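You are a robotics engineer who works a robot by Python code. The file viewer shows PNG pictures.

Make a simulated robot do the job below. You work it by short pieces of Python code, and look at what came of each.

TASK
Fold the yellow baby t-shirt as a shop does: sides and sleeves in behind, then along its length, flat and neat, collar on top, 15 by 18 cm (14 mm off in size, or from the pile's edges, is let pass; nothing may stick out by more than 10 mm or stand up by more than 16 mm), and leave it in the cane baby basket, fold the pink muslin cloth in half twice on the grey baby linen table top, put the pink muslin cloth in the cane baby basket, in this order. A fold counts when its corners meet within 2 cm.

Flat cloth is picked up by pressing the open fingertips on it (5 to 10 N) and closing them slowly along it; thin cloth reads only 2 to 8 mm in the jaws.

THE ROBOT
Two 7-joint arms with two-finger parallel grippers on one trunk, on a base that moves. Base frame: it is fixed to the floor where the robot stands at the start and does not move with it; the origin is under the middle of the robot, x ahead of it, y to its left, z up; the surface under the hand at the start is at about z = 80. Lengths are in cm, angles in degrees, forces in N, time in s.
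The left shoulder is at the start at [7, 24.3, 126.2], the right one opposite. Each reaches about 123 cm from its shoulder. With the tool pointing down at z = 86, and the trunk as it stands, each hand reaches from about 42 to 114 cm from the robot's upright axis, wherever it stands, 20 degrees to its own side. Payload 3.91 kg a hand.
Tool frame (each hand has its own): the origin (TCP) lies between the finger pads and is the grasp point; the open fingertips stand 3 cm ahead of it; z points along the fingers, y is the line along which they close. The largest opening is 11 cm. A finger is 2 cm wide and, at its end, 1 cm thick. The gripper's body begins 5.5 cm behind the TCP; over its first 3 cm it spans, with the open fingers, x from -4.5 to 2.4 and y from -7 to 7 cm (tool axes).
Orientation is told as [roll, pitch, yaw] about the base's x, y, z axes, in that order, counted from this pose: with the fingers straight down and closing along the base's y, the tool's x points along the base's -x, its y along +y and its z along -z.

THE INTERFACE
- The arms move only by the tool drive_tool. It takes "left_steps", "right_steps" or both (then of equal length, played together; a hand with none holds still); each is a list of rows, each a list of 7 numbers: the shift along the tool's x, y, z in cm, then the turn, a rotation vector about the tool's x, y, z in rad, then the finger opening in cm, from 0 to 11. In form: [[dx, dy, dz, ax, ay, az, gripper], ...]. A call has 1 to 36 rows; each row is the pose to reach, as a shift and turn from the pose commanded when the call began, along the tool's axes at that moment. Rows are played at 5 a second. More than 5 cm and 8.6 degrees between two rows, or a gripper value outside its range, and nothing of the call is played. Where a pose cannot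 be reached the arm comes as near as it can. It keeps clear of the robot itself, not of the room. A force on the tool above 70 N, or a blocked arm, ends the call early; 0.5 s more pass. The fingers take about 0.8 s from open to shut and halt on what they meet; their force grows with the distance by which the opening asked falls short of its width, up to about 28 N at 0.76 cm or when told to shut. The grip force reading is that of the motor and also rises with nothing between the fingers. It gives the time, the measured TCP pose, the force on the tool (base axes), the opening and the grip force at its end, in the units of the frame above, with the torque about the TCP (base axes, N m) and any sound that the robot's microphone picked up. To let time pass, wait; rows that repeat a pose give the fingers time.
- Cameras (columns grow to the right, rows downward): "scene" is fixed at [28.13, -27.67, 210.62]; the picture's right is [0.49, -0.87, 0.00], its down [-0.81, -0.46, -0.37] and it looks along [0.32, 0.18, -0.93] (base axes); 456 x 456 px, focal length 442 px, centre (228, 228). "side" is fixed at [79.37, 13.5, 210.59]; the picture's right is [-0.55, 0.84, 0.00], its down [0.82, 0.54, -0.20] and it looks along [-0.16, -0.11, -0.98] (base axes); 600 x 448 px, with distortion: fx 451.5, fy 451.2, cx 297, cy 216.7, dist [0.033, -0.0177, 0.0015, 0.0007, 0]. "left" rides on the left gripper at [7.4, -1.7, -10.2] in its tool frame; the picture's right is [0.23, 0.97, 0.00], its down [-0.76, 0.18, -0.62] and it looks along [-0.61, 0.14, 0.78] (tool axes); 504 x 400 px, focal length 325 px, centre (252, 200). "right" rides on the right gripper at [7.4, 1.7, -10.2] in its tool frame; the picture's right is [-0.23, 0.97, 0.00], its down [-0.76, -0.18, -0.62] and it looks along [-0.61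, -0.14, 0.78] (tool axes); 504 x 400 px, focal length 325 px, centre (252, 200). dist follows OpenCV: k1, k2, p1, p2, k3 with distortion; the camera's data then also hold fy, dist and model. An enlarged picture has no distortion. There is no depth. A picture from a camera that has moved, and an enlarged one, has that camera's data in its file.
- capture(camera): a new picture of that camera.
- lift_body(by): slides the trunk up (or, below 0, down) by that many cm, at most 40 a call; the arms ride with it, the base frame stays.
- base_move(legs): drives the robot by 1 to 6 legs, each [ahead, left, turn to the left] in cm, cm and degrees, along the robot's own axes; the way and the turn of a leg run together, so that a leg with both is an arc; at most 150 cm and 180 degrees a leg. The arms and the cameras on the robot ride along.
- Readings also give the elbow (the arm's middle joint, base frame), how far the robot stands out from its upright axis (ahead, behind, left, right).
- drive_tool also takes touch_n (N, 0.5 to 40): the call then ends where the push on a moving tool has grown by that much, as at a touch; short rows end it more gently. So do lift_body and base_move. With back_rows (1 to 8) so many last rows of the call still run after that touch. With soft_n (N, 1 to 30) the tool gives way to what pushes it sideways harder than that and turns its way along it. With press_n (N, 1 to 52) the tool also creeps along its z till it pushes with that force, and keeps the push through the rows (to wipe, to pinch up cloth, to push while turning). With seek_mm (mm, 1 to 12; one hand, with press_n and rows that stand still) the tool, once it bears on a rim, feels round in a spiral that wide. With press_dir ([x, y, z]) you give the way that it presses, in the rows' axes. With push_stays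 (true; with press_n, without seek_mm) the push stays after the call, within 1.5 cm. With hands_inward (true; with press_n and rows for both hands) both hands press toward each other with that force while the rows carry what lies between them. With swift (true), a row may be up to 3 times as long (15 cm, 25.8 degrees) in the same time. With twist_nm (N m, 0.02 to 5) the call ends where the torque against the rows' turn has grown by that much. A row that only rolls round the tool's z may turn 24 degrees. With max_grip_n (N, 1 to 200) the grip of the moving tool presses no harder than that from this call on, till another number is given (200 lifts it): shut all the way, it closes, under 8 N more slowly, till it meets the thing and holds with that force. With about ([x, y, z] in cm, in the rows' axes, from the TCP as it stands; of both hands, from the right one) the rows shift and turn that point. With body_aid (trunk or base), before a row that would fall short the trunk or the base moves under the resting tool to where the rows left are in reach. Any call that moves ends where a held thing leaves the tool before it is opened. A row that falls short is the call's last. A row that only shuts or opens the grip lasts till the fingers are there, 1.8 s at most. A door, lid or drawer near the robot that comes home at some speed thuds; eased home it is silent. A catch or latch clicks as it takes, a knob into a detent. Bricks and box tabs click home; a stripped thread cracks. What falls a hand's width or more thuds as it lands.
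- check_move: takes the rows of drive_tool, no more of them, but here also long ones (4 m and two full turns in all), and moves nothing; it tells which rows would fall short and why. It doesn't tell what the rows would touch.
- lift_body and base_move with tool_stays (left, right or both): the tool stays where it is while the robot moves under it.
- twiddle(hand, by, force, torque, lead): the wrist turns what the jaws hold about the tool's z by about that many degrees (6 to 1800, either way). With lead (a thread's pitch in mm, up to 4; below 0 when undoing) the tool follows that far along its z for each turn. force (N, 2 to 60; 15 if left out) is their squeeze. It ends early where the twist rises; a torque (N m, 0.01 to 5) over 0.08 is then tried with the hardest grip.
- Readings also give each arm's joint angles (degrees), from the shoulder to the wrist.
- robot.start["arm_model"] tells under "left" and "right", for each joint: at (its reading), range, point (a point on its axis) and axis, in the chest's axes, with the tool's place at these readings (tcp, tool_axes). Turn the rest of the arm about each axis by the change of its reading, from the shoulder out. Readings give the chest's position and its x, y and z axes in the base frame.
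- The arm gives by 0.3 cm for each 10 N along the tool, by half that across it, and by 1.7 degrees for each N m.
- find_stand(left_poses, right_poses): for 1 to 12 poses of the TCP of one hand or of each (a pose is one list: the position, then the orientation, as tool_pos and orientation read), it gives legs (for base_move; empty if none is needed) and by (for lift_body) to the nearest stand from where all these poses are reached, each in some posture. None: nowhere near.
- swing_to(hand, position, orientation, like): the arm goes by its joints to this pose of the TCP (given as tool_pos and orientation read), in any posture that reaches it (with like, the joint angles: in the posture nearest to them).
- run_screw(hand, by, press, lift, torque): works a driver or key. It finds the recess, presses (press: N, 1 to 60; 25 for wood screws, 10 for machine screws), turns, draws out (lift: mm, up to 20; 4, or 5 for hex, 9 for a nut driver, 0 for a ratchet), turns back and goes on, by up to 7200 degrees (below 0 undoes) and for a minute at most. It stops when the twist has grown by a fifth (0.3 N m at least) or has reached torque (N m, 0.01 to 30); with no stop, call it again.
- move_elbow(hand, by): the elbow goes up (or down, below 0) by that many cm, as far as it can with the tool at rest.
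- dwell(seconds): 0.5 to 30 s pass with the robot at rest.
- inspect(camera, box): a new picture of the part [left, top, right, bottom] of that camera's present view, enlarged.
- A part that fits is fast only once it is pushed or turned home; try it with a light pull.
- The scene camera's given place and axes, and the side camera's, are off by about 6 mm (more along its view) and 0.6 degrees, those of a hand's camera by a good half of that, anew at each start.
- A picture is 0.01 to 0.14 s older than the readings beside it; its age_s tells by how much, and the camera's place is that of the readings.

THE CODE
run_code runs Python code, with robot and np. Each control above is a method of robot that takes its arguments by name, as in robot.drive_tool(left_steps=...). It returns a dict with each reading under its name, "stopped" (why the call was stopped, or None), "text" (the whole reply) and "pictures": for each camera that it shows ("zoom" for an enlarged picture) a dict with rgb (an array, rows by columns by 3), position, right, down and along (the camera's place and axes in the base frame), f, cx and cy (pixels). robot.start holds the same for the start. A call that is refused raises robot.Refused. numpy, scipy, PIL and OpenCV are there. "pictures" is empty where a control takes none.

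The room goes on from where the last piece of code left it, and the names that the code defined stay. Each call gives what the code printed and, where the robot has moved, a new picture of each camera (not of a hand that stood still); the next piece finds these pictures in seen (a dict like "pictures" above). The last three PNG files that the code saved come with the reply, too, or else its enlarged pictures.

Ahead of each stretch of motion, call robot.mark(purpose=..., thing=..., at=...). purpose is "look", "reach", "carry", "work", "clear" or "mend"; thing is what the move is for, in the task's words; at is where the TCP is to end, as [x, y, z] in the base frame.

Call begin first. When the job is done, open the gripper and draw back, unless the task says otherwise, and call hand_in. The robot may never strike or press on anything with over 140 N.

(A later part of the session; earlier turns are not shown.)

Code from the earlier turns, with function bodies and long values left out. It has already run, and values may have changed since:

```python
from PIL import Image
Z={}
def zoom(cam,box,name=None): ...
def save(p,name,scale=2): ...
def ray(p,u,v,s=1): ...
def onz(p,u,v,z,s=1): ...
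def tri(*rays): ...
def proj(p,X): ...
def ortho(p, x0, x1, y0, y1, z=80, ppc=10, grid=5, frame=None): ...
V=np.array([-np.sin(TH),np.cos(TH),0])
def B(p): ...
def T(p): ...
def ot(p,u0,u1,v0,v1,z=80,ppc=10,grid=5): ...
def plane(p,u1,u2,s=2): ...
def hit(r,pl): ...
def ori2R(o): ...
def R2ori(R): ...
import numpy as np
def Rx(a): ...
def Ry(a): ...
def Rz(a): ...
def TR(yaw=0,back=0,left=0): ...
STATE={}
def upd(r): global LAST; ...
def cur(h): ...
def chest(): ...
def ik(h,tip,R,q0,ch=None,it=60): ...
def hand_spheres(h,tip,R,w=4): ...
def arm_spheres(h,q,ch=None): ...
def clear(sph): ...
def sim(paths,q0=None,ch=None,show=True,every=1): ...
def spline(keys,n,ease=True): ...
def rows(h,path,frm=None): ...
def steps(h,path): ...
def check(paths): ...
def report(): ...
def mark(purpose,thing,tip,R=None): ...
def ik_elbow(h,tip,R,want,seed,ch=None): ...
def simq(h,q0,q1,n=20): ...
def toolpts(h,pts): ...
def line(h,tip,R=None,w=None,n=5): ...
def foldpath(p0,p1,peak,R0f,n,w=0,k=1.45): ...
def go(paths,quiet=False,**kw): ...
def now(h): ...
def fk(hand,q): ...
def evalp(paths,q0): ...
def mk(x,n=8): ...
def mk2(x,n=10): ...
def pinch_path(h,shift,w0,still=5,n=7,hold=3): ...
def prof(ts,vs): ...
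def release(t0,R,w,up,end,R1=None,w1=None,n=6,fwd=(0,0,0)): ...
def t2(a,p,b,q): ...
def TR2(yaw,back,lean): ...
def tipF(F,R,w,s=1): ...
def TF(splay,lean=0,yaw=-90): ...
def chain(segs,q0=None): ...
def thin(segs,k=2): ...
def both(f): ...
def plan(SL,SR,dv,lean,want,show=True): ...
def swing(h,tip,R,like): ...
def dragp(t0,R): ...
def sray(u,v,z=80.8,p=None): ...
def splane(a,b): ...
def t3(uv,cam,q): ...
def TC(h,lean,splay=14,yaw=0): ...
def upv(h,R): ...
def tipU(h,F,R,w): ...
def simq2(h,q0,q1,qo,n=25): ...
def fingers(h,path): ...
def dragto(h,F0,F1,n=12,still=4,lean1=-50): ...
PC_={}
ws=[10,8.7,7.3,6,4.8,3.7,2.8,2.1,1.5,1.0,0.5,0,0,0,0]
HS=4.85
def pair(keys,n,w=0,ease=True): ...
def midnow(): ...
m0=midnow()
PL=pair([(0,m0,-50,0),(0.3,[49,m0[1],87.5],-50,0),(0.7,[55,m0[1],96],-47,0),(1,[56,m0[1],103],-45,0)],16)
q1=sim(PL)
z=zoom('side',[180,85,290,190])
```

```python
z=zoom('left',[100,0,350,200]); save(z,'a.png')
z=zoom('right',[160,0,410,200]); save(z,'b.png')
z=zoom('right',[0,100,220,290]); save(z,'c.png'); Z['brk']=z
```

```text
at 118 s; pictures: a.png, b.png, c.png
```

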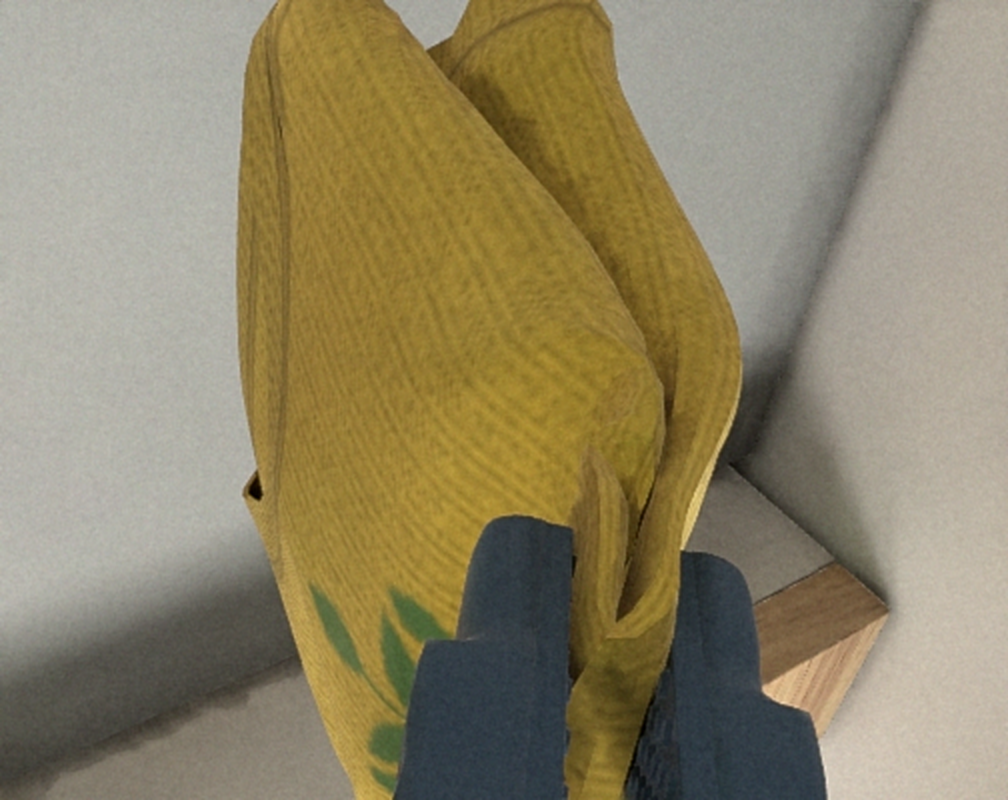

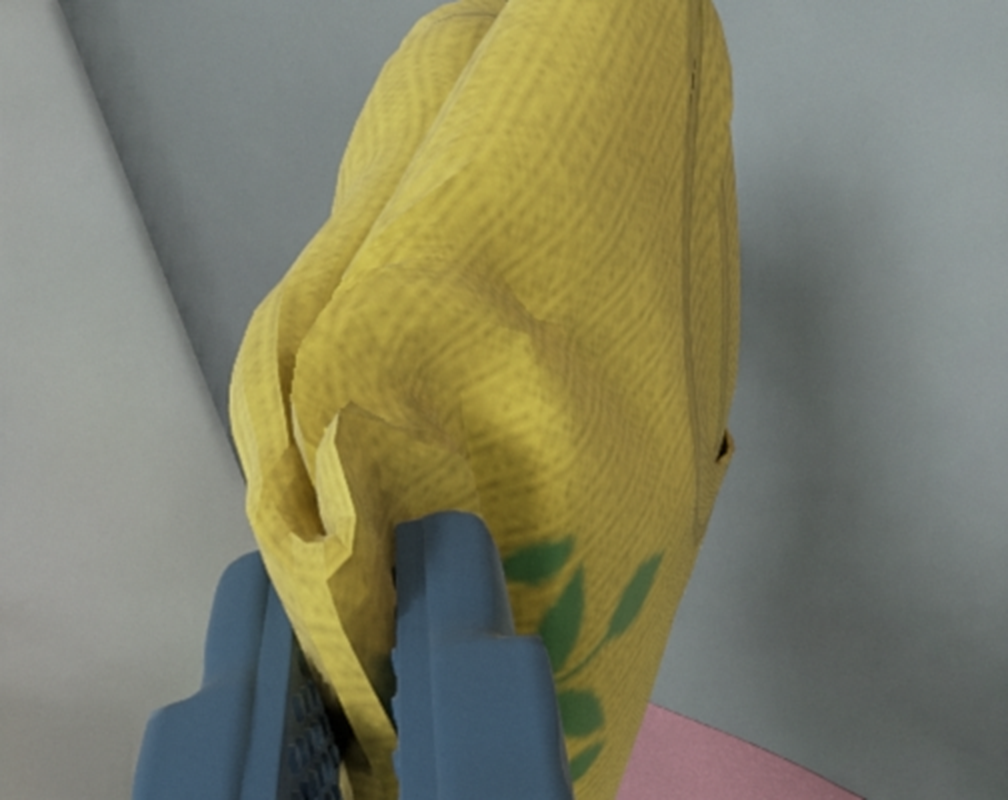

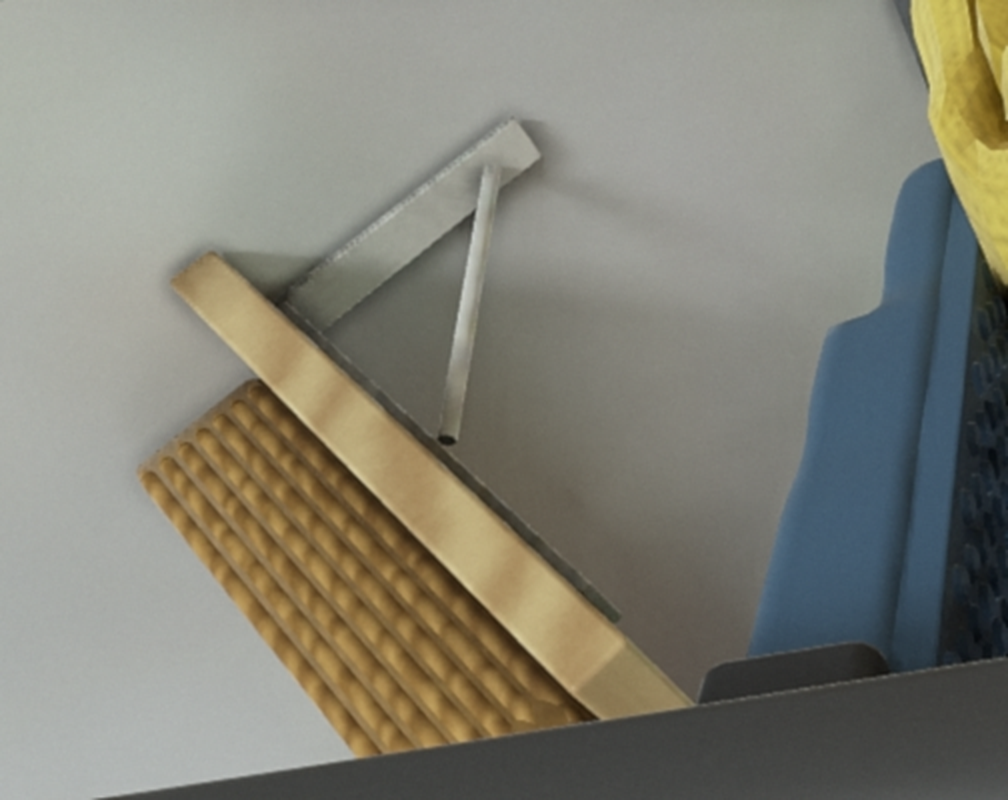

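```python
b=Z['brk']; plv=(B([0,-5.4,0]),V)
for k,q in{'shelf top back':(172,281),'shelf bottom back':(212,251),'top front':(577,695),'bottom front':(625,632)}.items(): print(k,T(hit(ray(b,*q,2),plv)))
print('rim back',T(hit(ray(b,140,470,2),(B([0,-2.2,0]),V))))
mark('carry','yellow baby t-shirt',[53.7,-1.3,103],TC('right',-45,yaw=24))
upd(robot.base_move(legs=[[0,-3,24]])); CMD={h:cur(h) for h in('left','right')}; report(); print(STATE['robot x, y, heading'])
```

```text
shelf top back [ 95.44  -5.4  110.48]
shelf bottom back [ 95.44  -5.4  108.9 ]
top front [ 69.85  -5.4  110.69]
bottom front [ 70.21  -5.4  108.9 ]
rim back [ 92.99  -2.2  115.49]
t 119.5 stopped None
  left tip [ 49.67   7.6  103.03] z [ 0.72  0.06 -0.69] y [0.65 0.29 0.71] F [-1.19 -0.16  2.4 ] w 0.79 gf 19.3 elbow [-6.24 24.64 93.7 ] q [2.0, 23.0, -36.1, 138.2, 0.7, -82.1, -50.2]
  right tip [ 53.66  -1.32 103.  ] z [ 0.52  0.5  -0.69] y [-0.65 -0.29 -0.71] F [-0.13  0.59 -0.5 ] w 0.9 gf 14.0 elbow [ 52.74 -60.59 109.5 ] q [32.3, 42.9, -69.2, 138.2, 5.1, -80.2, -15.1]
  chest [  1.61 -19.51 144.14] {}
[-3.39, -19.41, 11.8]
at 120 s; pictures: scene, right, left, side
```

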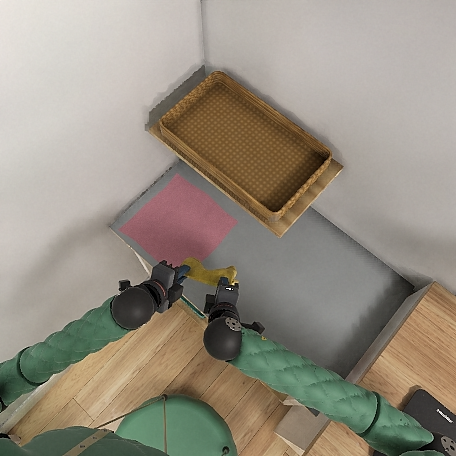

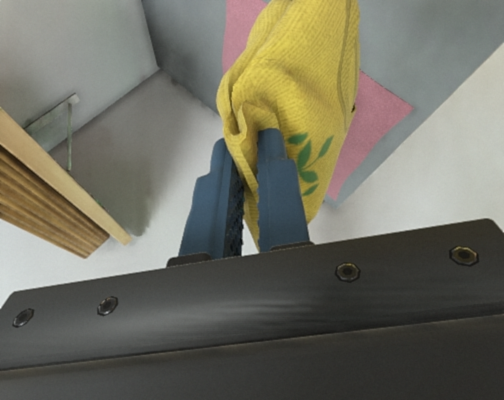

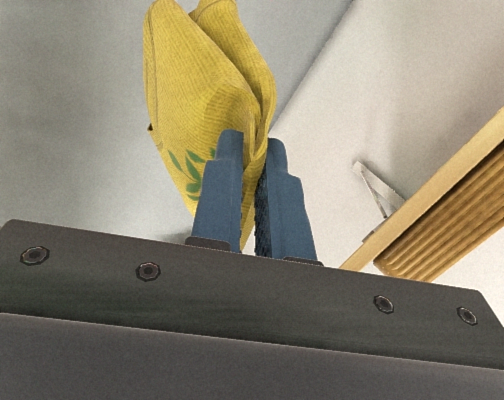

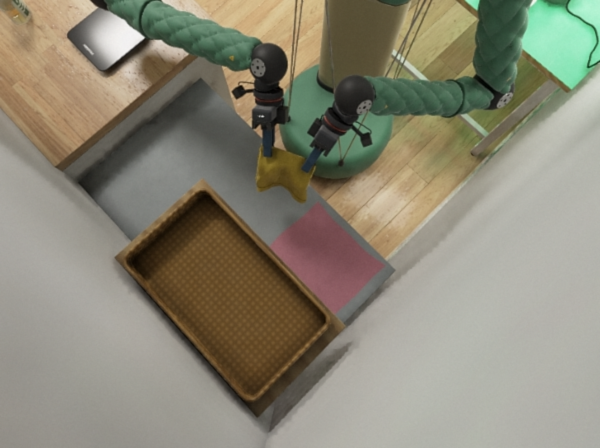

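```python
HS=4.87
m1=midnow(); d=now('left')[0]-now('right')[0]; yw=np.degrees(np.arctan2(-d[0],d[1])); print(m1,yw,np.linalg.norm(d))
VC=8.2
PB=pair([(0,m1,-45,yw),(0.55,[58,6,121],-46,yw*.35),(1,[64,VC,126.5],-42,0)],16)
PE=pair([(0,[64,VC,126.5],-42,0),(0.35,[76,VC,125.5],-32,0),(0.65,[83,VC,119.5],-20,0),(0.85,[86.6,VC,115],-8,0),(1,[87.6,VC,113.2],0,0)],20)
for want in (None,[0,17,91],[3,11,90]):
    q0=None
    if want:
        ql,e,_=ik_elbow('left',*cur('left'),np.array(want),STATE['left_joint angles']); q0={'left':ql}; print('== start',e,ql.round(0))
    q=sim(PB,q0=q0)
    for k in range(0,20,10): q=sim({h:PE[h][k:k+10] for h in PE},q0=q)
check({h:PB[h]+PE[h] for h in PB})
```

```text
[ 51.66   3.14 103.01] 24.08925511183445 9.778569058364196
{'left arm wallL': (2.4, 15), 'arms': (3.1, 2)}
 elbows {'left': array([ 20.81,  33.57, 104.41]), 'right': array([ 63.33, -42.36, 116.05])} 
 q {'left': array([ 36.,  19., -25., 126.,  44., -99., -67.]), 'right': array([  53.,   27.,  -54.,  132.,   24., -115.,   -7.])}
{'left arm wallL': (2.6, 0), 'arms': (3.2, 0)}
 elbows {'left': array([ 32.57,  29.95, 111.31]), 'right': array([ 63.6 , -44.68, 116.89])} 
 q {'left': array([  49.,   10.,  -31.,   98.,   45., -102.,  -71.]), 'right': array([  52.,   29.,  -44.,  112.,   40., -103.,  -18.])}
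{'left hand rimB': (5.5, 9), 'left hand wallB': (3.0, 9), 'right hand rimB': (5.5, 9), 'right hand rimR': (5.5, 9), 'right hand wallB': (3.0, 9), 'arms': (3.2, 0)}
 elbows {'left': array([ 40.69,  24.55, 118.16]), 'right': array([ 63.04, -41.24, 115.47])} 
 q {'left': array([  58.,    2.,  -36.,   65.,   49., -110.,  -75.]), 'right': array([  51.,   25.,  -39.,   88.,   57., -103.,  -26.])}
== start [-7.12 17.82 91.62] [ -2.  16. -31. 137.  -0. -82. -59.]
{'arms': (3.1, 2)}
 elbows {'left': array([ 22.18,  27.68, 101.59]), 'right': array([ 63.33, -42.36, 116.05])} 
 q {'left': array([  33.,   12.,  -20.,  126.,   39., -104.,  -73.]), 'right': array([  53.,   27.,  -54.,  132.,   24., -115.,   -7.])}
{'arms': (3.2, 0)}
 elbows {'left': array([ 33.31,  25.47, 109.14]), 'right': array([ 63.6 , -44.68, 116.89])} 
 q {'left': array([  46.,    5.,  -25.,   98.,   39., -106.,  -75.]), 'right': array([  52.,   29.,  -44.,  112.,   40., -103.,  -18.])}
{'left hand rimB': (5.5, 9), 'left hand wallB': (3.0, 9), 'right hand rimB': (5.5, 9), 'right hand rimR': (5.5, 9), 'right hand wallB': (3.0, 9), 'arms': (3.2, 0)}
 elbows {'left': array([ 40.95,  21.65, 116.66]), 'right': array([ 63.04, -41.24, 115.47])} 
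 q {'left': array([  56.,   -1.,  -30.,   65.,   41., -113.,  -78.]), 'right': array([  51.,   25.,  -39.,   88.,   57., -103.,  -26.])}
== start [-7.71 11.5  90.56] [ -6.  10. -26. 137.  -1. -82. -66.]
{'arms': (3.1, 2)}
 elbows {'left': array([23.48, 22.24, 99.9 ]), 'right': array([ 63.33, -42.36, 116.05])} 
 q {'left': array([  31.,    6.,  -16.,  126.,   35., -108.,  -79.]), 'right': array([  53.,   27.,  -54.,  132.,   24., -115.,   -7.])}
{'arms': (3.2, 0)}
 elbows {'left': array([ 34.02,  21.29, 107.75]), 'right': array([ 63.6 , -44.68, 116.89])} 
 q {'left': array([  44.,    1.,  -21.,   98.,   33., -109.,  -80.]), 'right': array([  52.,   29.,  -44.,  112.,   40., -103.,  -18.])}
{'left arm rimF': (5.7, 9), 'left hand rimB': (5.5, 9), 'left hand wallB': (3.0, 9), 'right hand rimB': (5.5, 9), 'right hand rimR': (5.5, 9), 'right hand wallB': (3.0, 9), 'arms': (3.2, 0)}
 elbows {'left': array([ 41.24,  18.93, 115.66]), 'right': array([ 63.04, -41.24, 115.47])} 
 q {'left': array([  54.,   -4.,  -24.,   65.,   34., -115.,  -81.]), 'right': array([  51.,   25.,  -39.,   88.,   57., -103.,  -26.])}
{'left': (np.float64(2.7), np.float64(3.6)), 'right': (np.float64(2.6), np.float64(3.6))} every row is in reach
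at 121 s; pictures: scene, side
```

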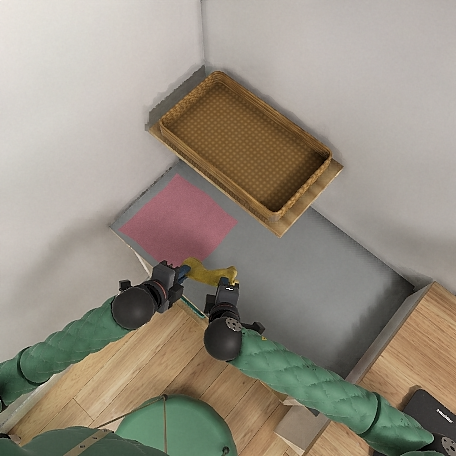

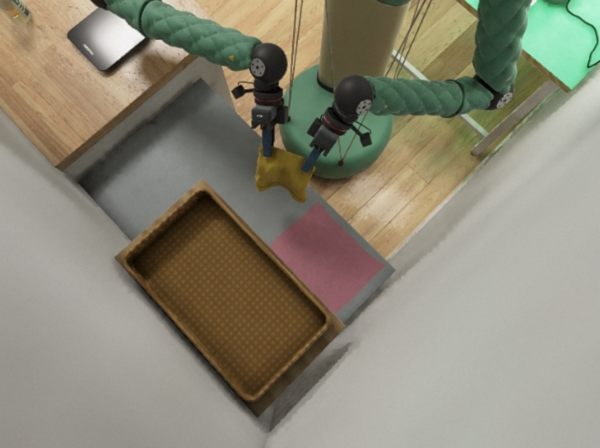

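```python
mark('carry','yellow baby t-shirt',[64,VC-HS,126.5],TC('right',-44))
upd(robot.lift_body(by=5)); upd(robot.move_elbow(hand='left',by=-2)); CMD={h:cur(h) for h in('left','right')}; report()
m1=midnow()
PB=pair([(0,m1,-45,yw),(0.55,[58.5,6,122],-46,yw*.35),(1,[64,VC,126.5],-42,0)],15)
q=sim(PB); check(PB)
for k in range(0,20,10): q=sim({h:PE[h][k:k+10] for h in PE},q0=q)
```

```text
t 123.4 stopped None
  left tip [ 49.75   7.54 107.99] z [ 0.72  0.06 -0.69] y [0.65 0.29 0.71] F [-1.28  0.23  2.6 ] w 0.79 gf 19.3 elbow [-7.26 19.5  97.1 ] q [-1.6, 18.0, -31.9, 138.2, -0.2, -82.1, -56.6]
  right tip [ 53.68  -1.35 108.01] z [ 0.52  0.5  -0.69] y [-0.65 -0.29 -0.71] F [ 0.27  0.16 -0.2 ] w 0.9 gf 14.4 elbow [ 52.72 -60.49 114.4 ] q [32.3, 42.8, -69.2, 138.2, 5.1, -80.3, -15.2]
  chest [  1.64 -19.55 149.13] {}
{'arms': (3.1, 2)}
 elbows {'left': array([ 17.87,  29.8 , 105.46]), 'right': array([ 60.77, -43.98, 117.41])} 
 q {'left': array([ 30.,  16., -23., 125.,  39., -97., -73.]), 'right': array([  47.,   28.,  -54.,  131.,   19., -111.,   -9.])}
{'left': (np.float64(2.4), np.float64(2.2)), 'right': (np.float64(2.2), np.float64(2.2))} every row is in reach
{'arms': (3.2, 0)}
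 elbows {'left': array([ 30.81,  27.04, 112.59]), 'right': array([ 61.67, -45.52, 118.99])} 
 q {'left': array([  44.,    8.,  -29.,   97.,   40., -101.,  -75.]), 'right': array([  48.,   29.,  -44.,  111.,   36., -100.,  -19.])}
{'left hand rimB': (5.5, 9), 'left hand wallB': (3.0, 9), 'right hand rimB': (5.5, 9), 'right hand rimR': (5.5, 9), 'right hand wallB': (3.0, 9), 'arms': (3.2, 0)}
 elbows {'left': array([ 39.78,  22.45, 120.28]), 'right': array([ 61.56, -41.52, 118.22])} 
 q {'left': array([  54.,    0.,  -33.,   63.,   43., -108.,  -78.]), 'right': array([  48.,   25.,  -39.,   87.,   55., -100.,  -28.])}
at 124 s; pictures: scene, right, left, side
```

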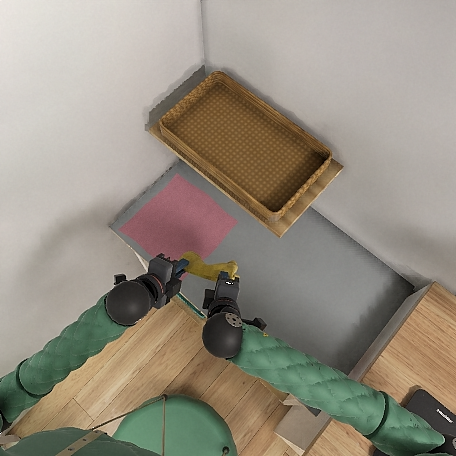

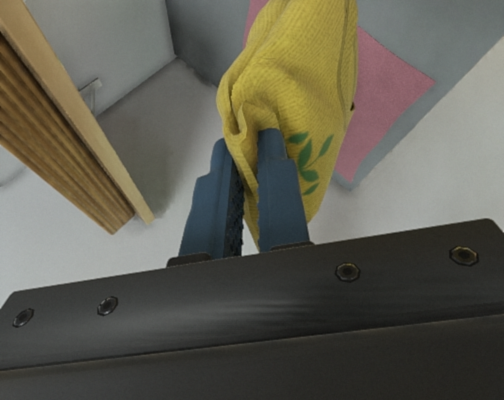

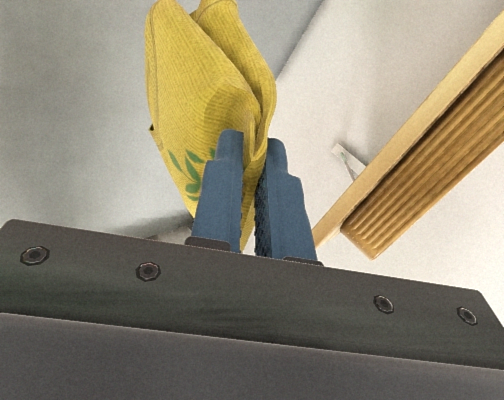

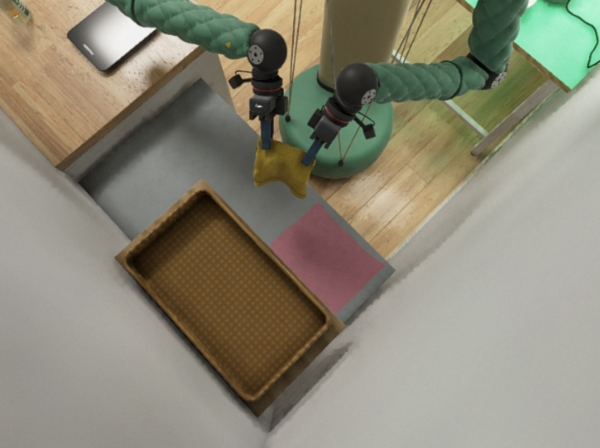

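```python
PB=pair([(0,m1,-45,yw),(0.55,[58,6,121],-45,yw*.35),(1,[64,VC,125],-38,0)],15)
go(PB)
z=zoom('side',[200,130,340,260]); save(z,'b.png')
z=zoom('left',[100,0,400,240]); save(z,'a.png')
```

```text
t 127.9 stopped None
  left tip [ 63.85  13.25 125.03] z [ 0.6  -0.25 -0.76] y [0.79 0.   0.62] F [-1.41 -0.11  2.6 ] w 0.79 gf 19.3 elbow [ 17.81  29.82 105.4 ] q [29.6, 16.5, -23.3, 125.6, 40.4, -100.2, -71.6]
  right tip [ 63.95   3.44 124.94] z [ 0.6   0.24 -0.77] y [-0.79  0.   -0.62] F [-0.15  0.68 -0.2 ] w 0.9 gf 13.8 elbow [ 60.01 -43.84 116.3 ] q [45.8, 27.1, -52.9, 131.7, 21.1, -112.4, -8.0]
  chest [  2.02 -19.25 149.12] {}
at 129 s; pictures: scene, right, left, side, b.png, a.png
```

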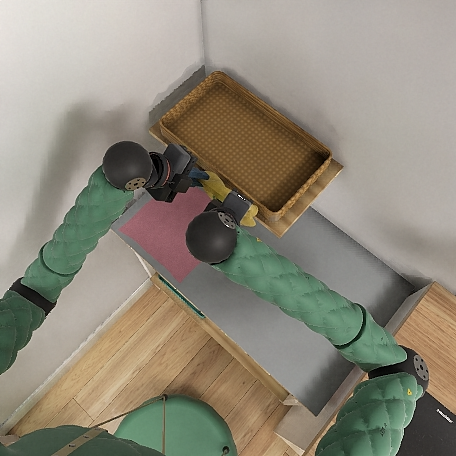

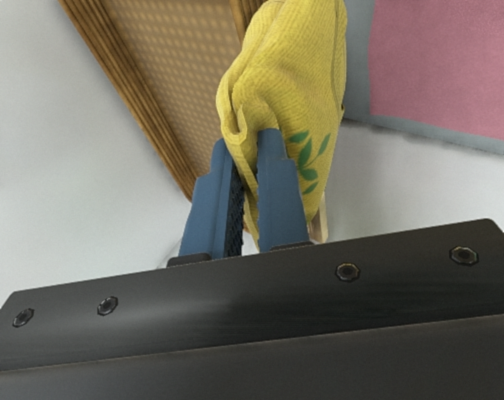

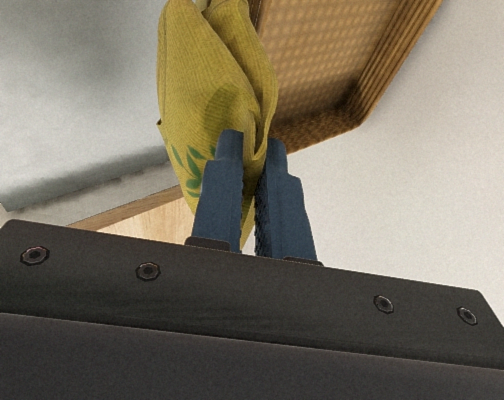

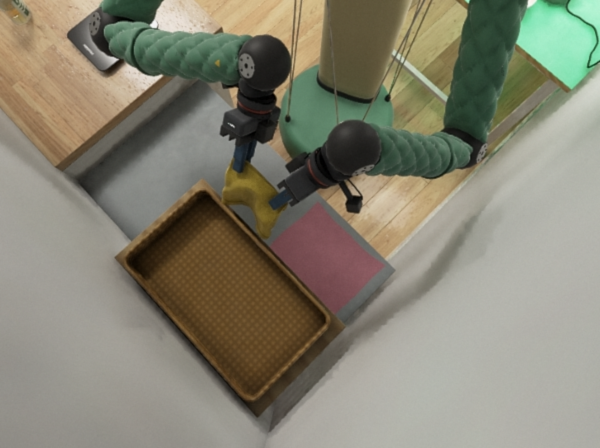

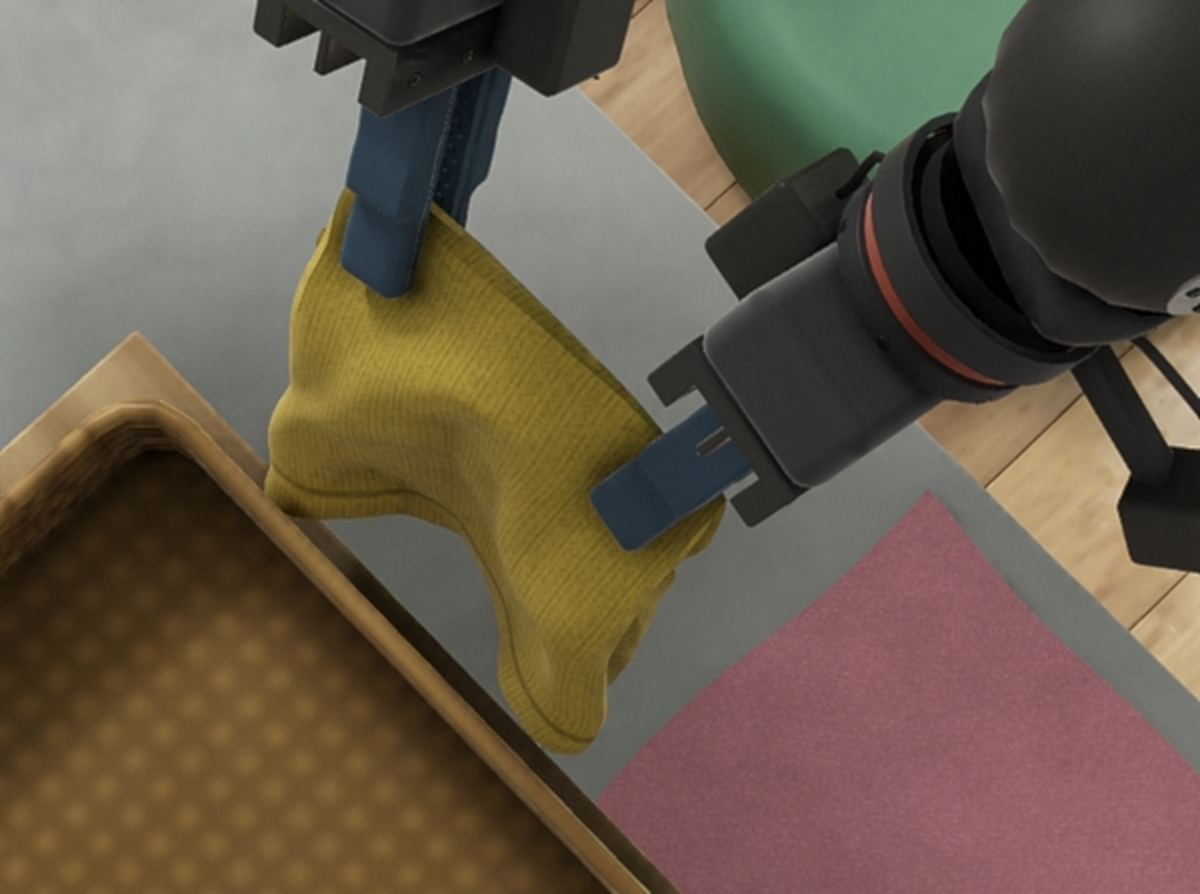

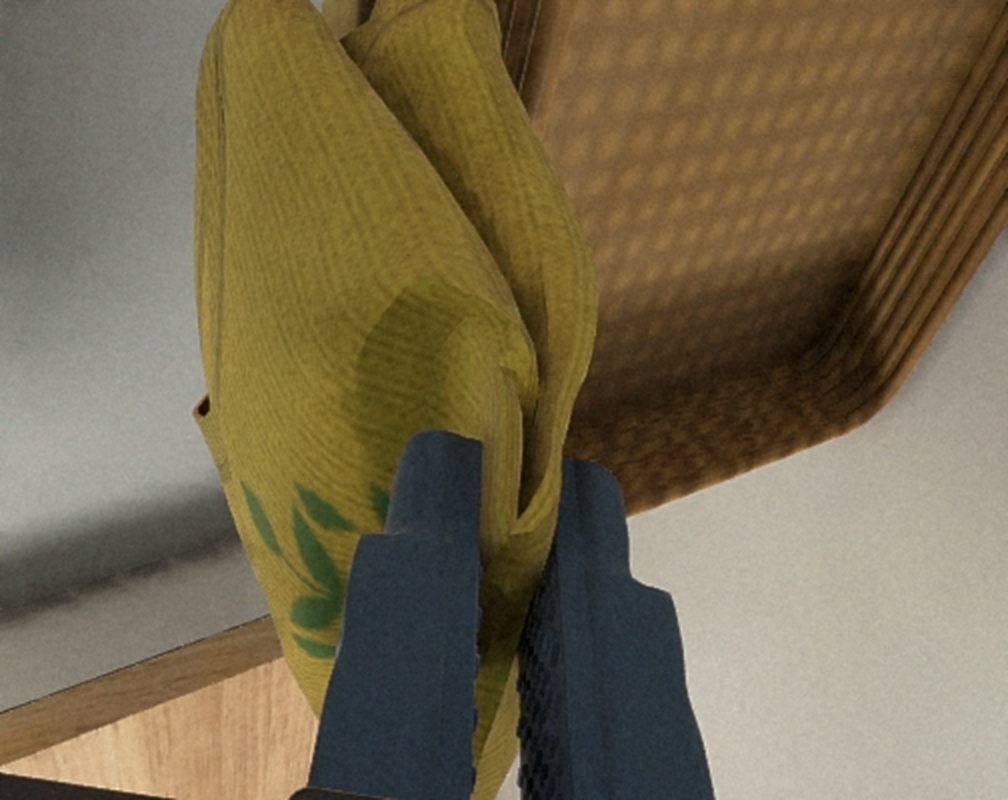

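```python
PE1=pair([(0,midnow(),-38,0),(0.6,[73.5,VC,124.3],-28,0),(1,[79,VC,122.3],-20,0)],14)
sim(PE1); check(PE1)
mark('carry','yellow baby t-shirt',[87.6,VC-HS,113.2],TC('right',0))
go(PE1)
z=zoom('side',[170,160,320,300]); save(z,'b.png')
```

```text
{'arms': (3.2, 0)}
 elbows {'left': array([ 31.98,  27.1 , 113.13]), 'right': array([ 61.41, -44.47, 117.9 ])} 
 q {'left': array([  45.,    8.,  -29.,   96.,   42., -106.,  -73.]), 'right': array([  47.,   28.,  -41.,  110.,   41., -103.,  -19.])}
{'left': (np.float64(1.5), np.float64(1.7)), 'right': (np.float64(1.5), np.float64(1.7))} every row is in reach
t 132.7 stopped None
  left tip [ 78.92  13.23 122.29] z [ 0.33 -0.24 -0.91] y [ 0.94 -0.    0.34] F [-0.48  0.3   2.1 ] w 0.79 gf 18.5 elbow [ 30.73  31.13 115.3 ] q [47.2, 12.7, -34.2, 97.4, 47.9, -103.0, -68.6]
  right tip [ 78.9    3.48 122.32] z [ 0.33  0.24 -0.91] y [-0.94 -0.   -0.34] F [-0.06  0.29 -0.3 ] w 0.86 gf 13.0 elbow [ 61.11 -44.62 118.  ] q [47.1, 28.0, -41.3, 111.6, 40.7, -103.9, -17.9]
  chest [  2.33 -19.25 149.13] {}
at 133 s; pictures: scene, right, left, side, b.png
```

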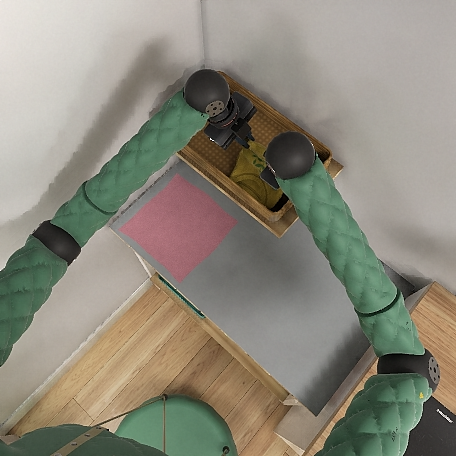

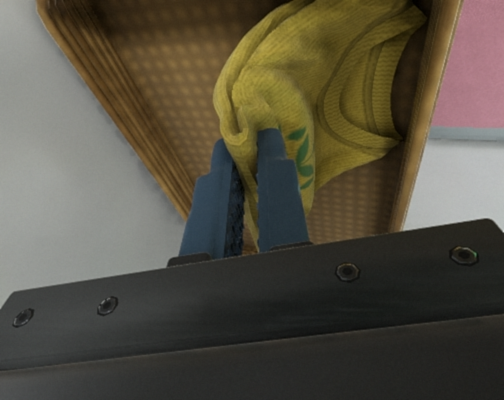

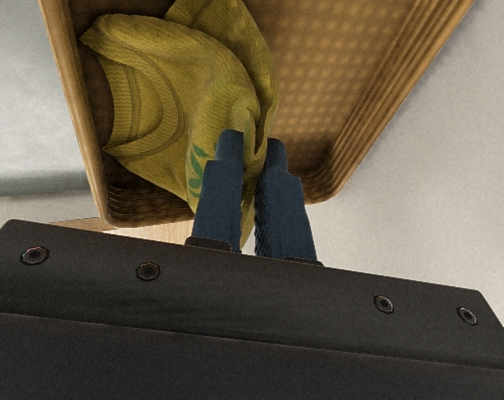

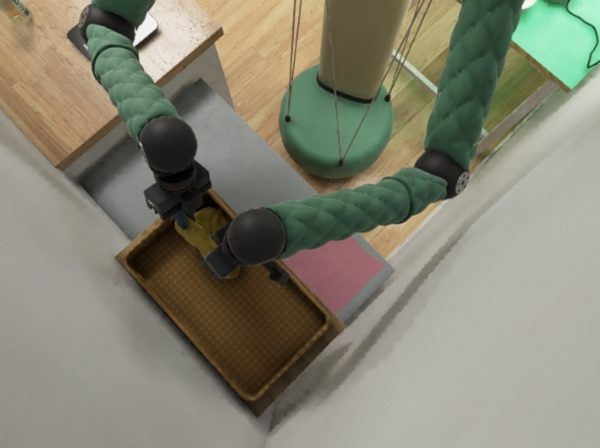

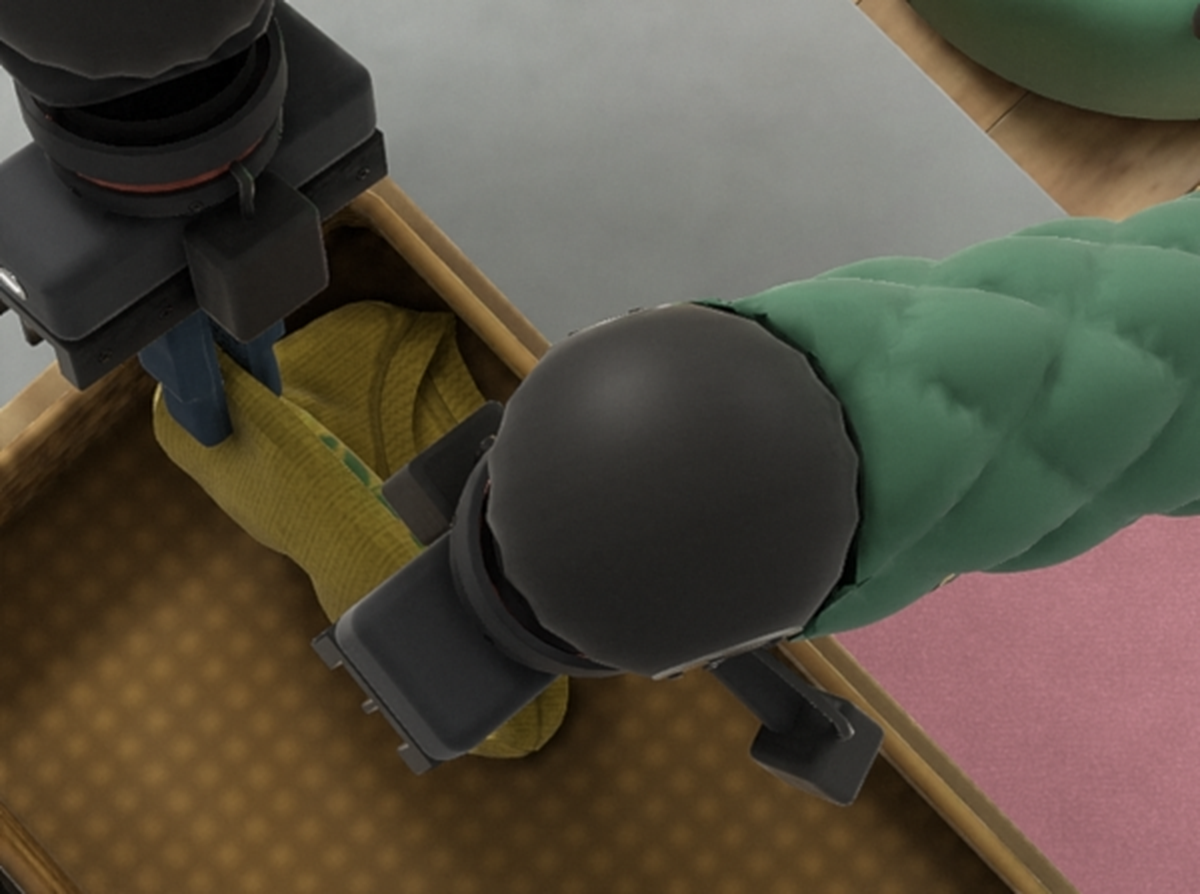

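```python
z=zoom('left',[50,0,350,240]); save(z,'a.png'); Z['l1']=z
z=zoom('right',[170,0,470,240]); save(z,'b.png'); Z['r1']=z
z=zoom('scene',[210,125,300,215]); save(z,'c.png'); Z['s1']=z
```

```text
at 136 s; pictures: a.png, b.png, c.png
```

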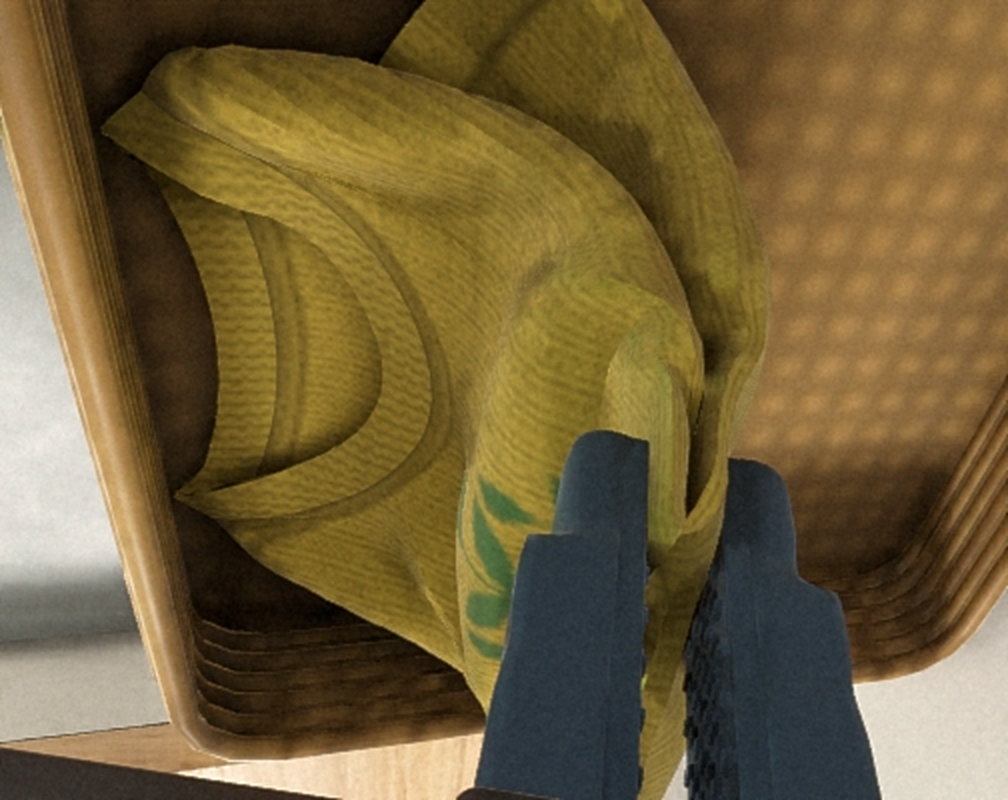

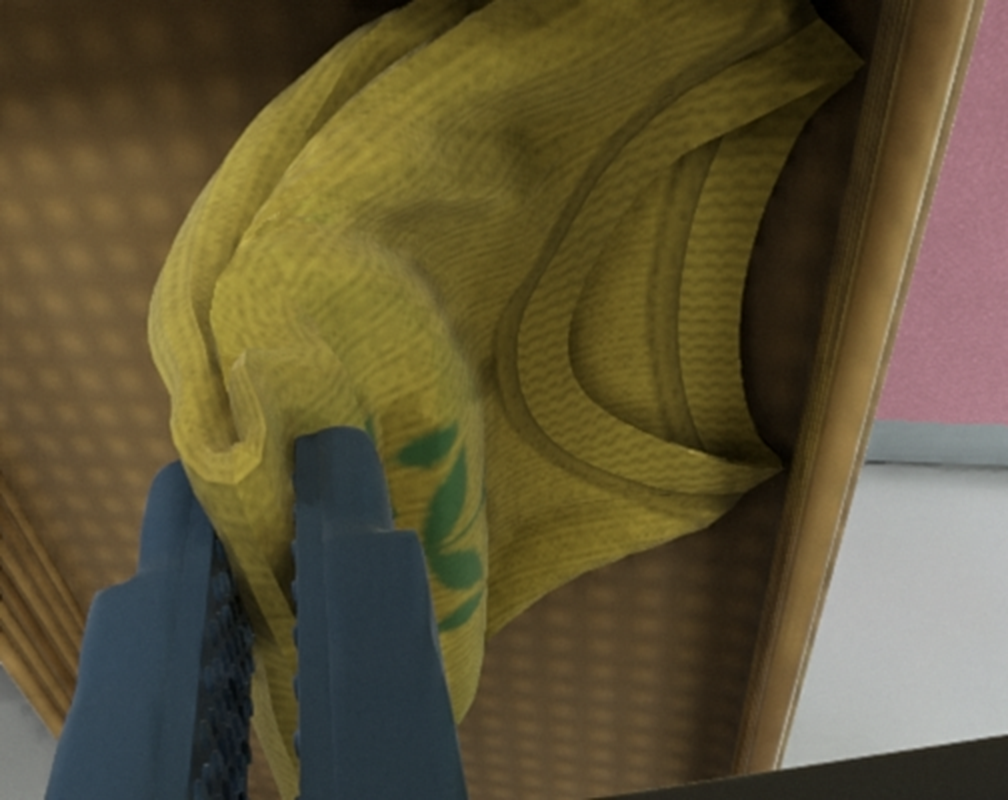

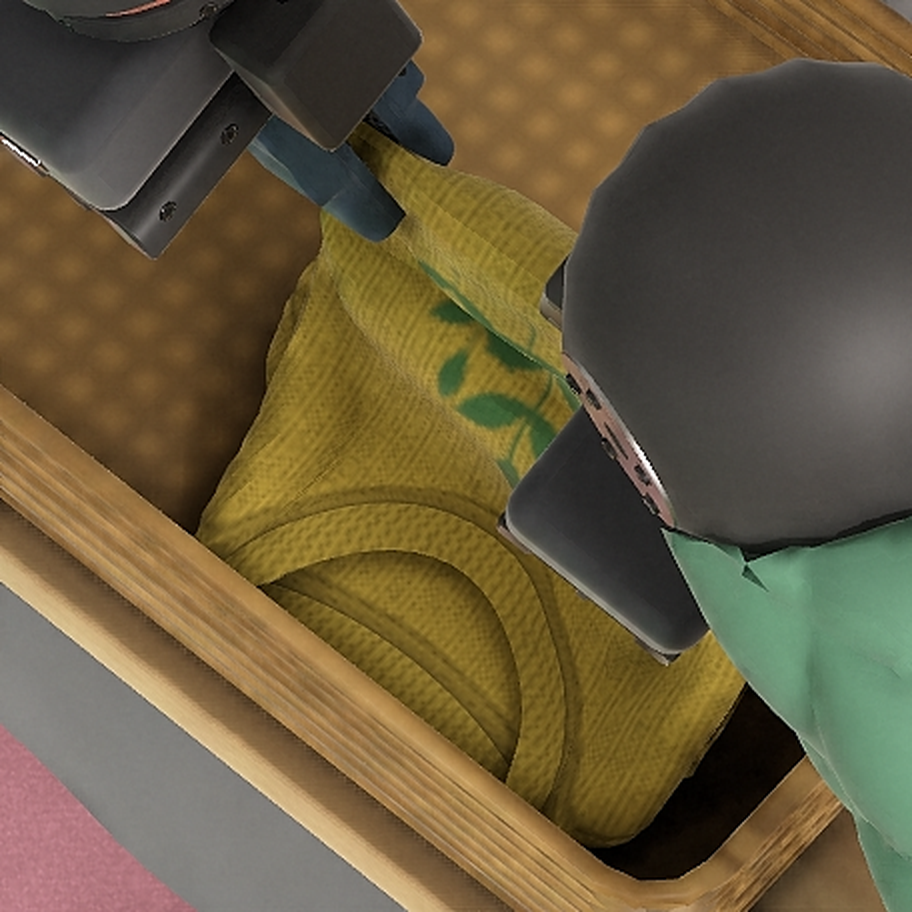

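```python
z=zoom('side',[165,190,275,300]); Z['d1']=z
Image.fromarray(ot(z,68,92,-4,24,ppc=34,z=111.5,grid=2)).save('a.png')
pl_=zoom('left',[0,0,504,400]); pr_=zoom('right',[0,0,504,400])
Image.fromarray(ot(pl_,68,92,-4,24,ppc=34,z=111.5,grid=2)).save('b.png')
Image.fromarray(ot(pr_,68,92,-4,24,ppc=34,z=111.5,grid=2)).save('c.png')
print('collar tip L',t2('l1',(103,130),'r1',(782,468)),'R',t2('l1',(176,495),'r1',(862,65)))
```

```text
collar tip L (array([ 71.62,  12.39, 111.94]), [0.07, 0.07]) R (array([ 71.6 ,   3.35, 111.76]), [0.07, 0.07])
at 136 s; pictures: a.png, b.png, c.png
```

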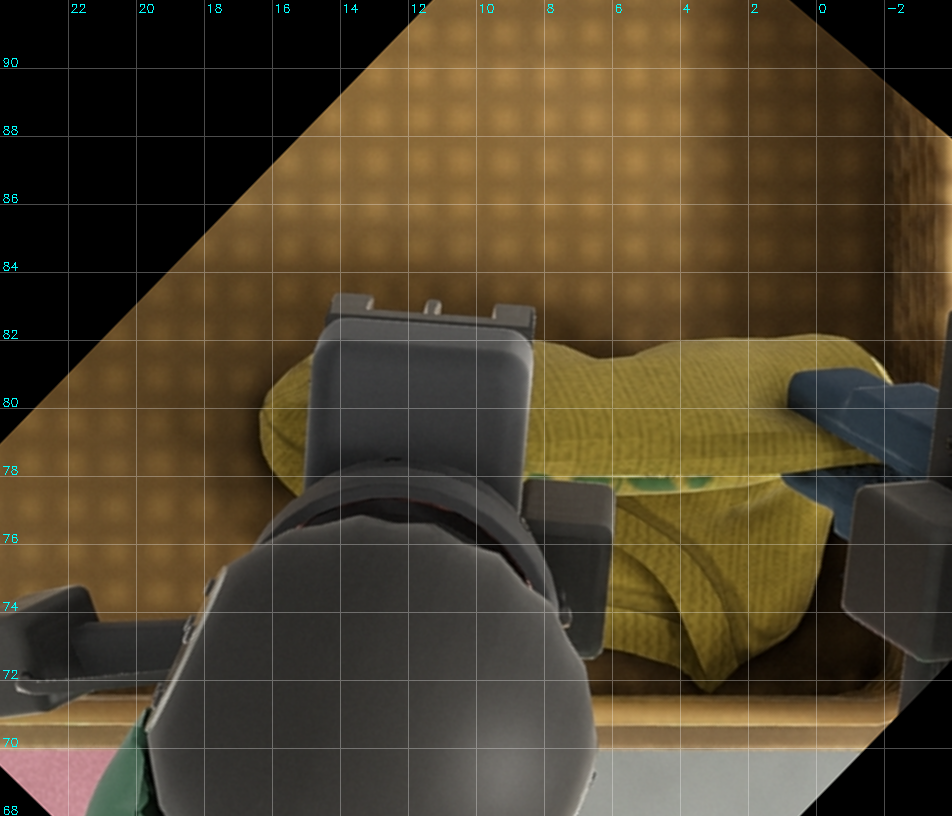

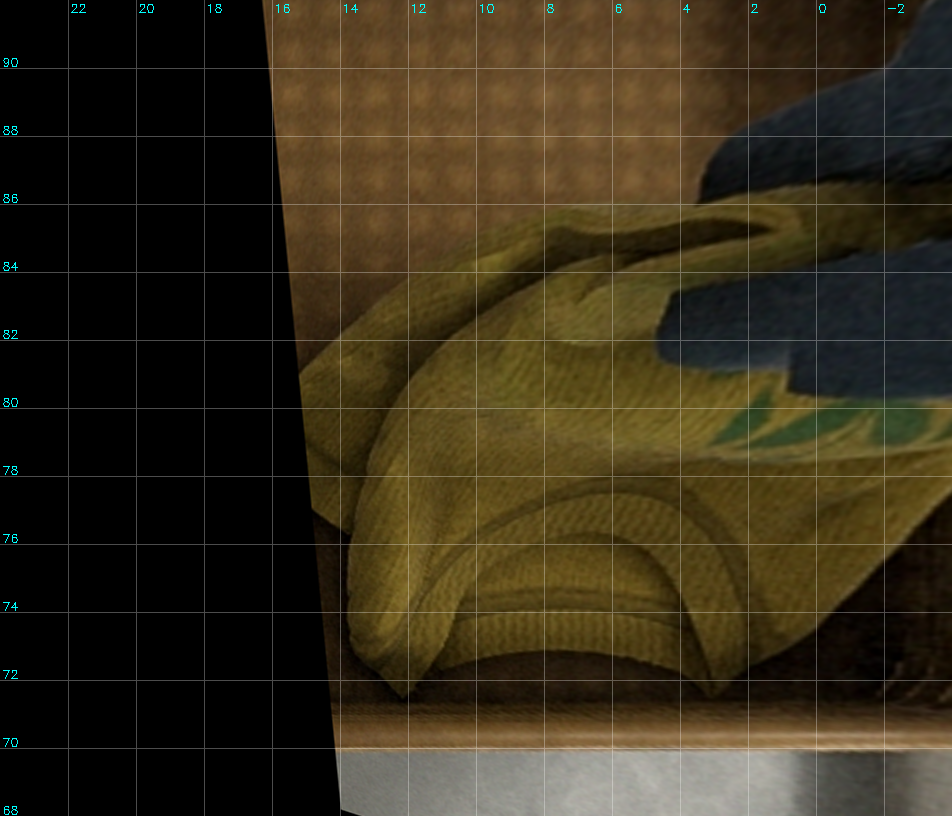

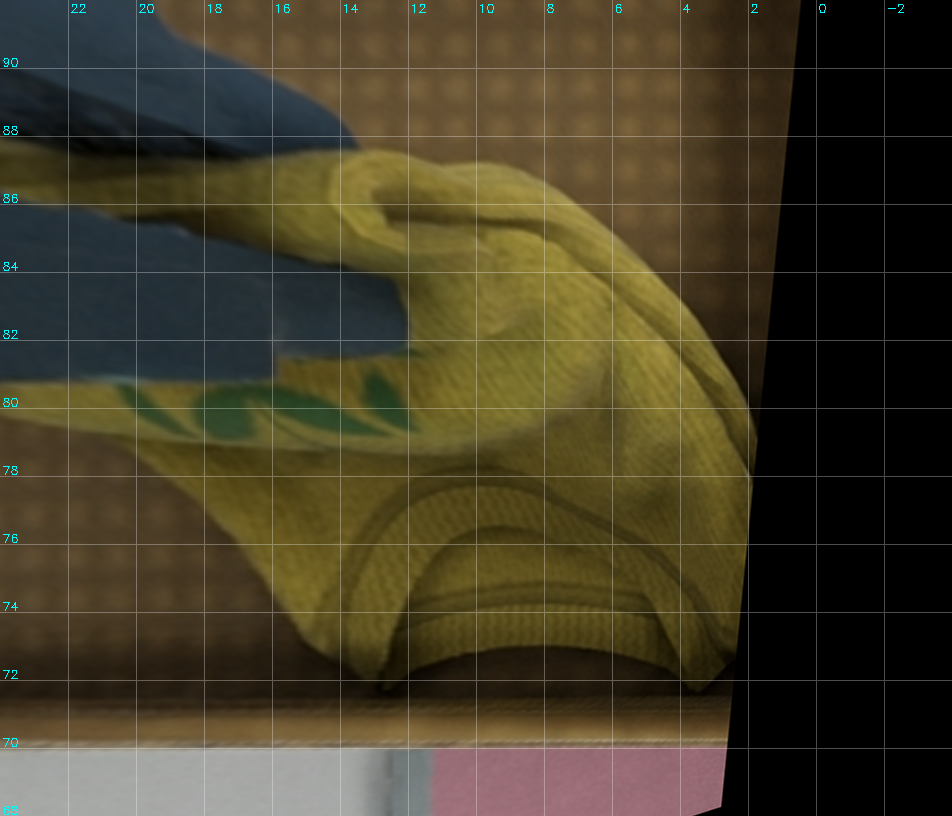

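```python
PR=pair([(0,midnow(),-20,0),(0.35,[76.5,VC,128.3],-38,0),(0.7,[68,VC,129.3],-48,0),(1,[64,VC,125],-42,0)],17)
PE1=pair([(0,[64,VC,125],-42,0),(0.25,[68,VC,121.5],-36,0),(0.5,[73.5,VC,119.7],-28,0),(1,[82.5,VC,119.0],-15,0)],18)
q=sim(PR); q=sim(PE1,q0=q); check({h:PR[h]+PE1[h] for h in PR})
```

```text
{'left arm wallL': (0.8, 14), 'arms': (3.2, 0)}
 elbows {'left': array([ 16.27,  35.24, 107.64]), 'right': array([ 60.35, -44.13, 115.99])} 
 q {'left': array([ 31.,  23., -29., 126.,  42., -91., -67.]), 'right': array([  45.,   28.,  -54.,  132.,   17., -111.,   -9.])}
{'left arm wallL': (0.9, 0), 'arms': (3.2, 0)}
 elbows {'left': array([ 33.99,  29.52, 116.49]), 'right': array([ 61.55, -44.25, 117.61])} 
 q {'left': array([  50.,   10.,  -36.,   87.,   48., -102.,  -71.]), 'right': array([  47.,   28.,  -41.,  104.,   44., -101.,  -22.])}
{'left': (np.float64(2.3), np.float64(3.1)), 'right': (np.float64(2.3), np.float64(3.1))} every row is in reach
at 136 s; pictures: scene, side
```

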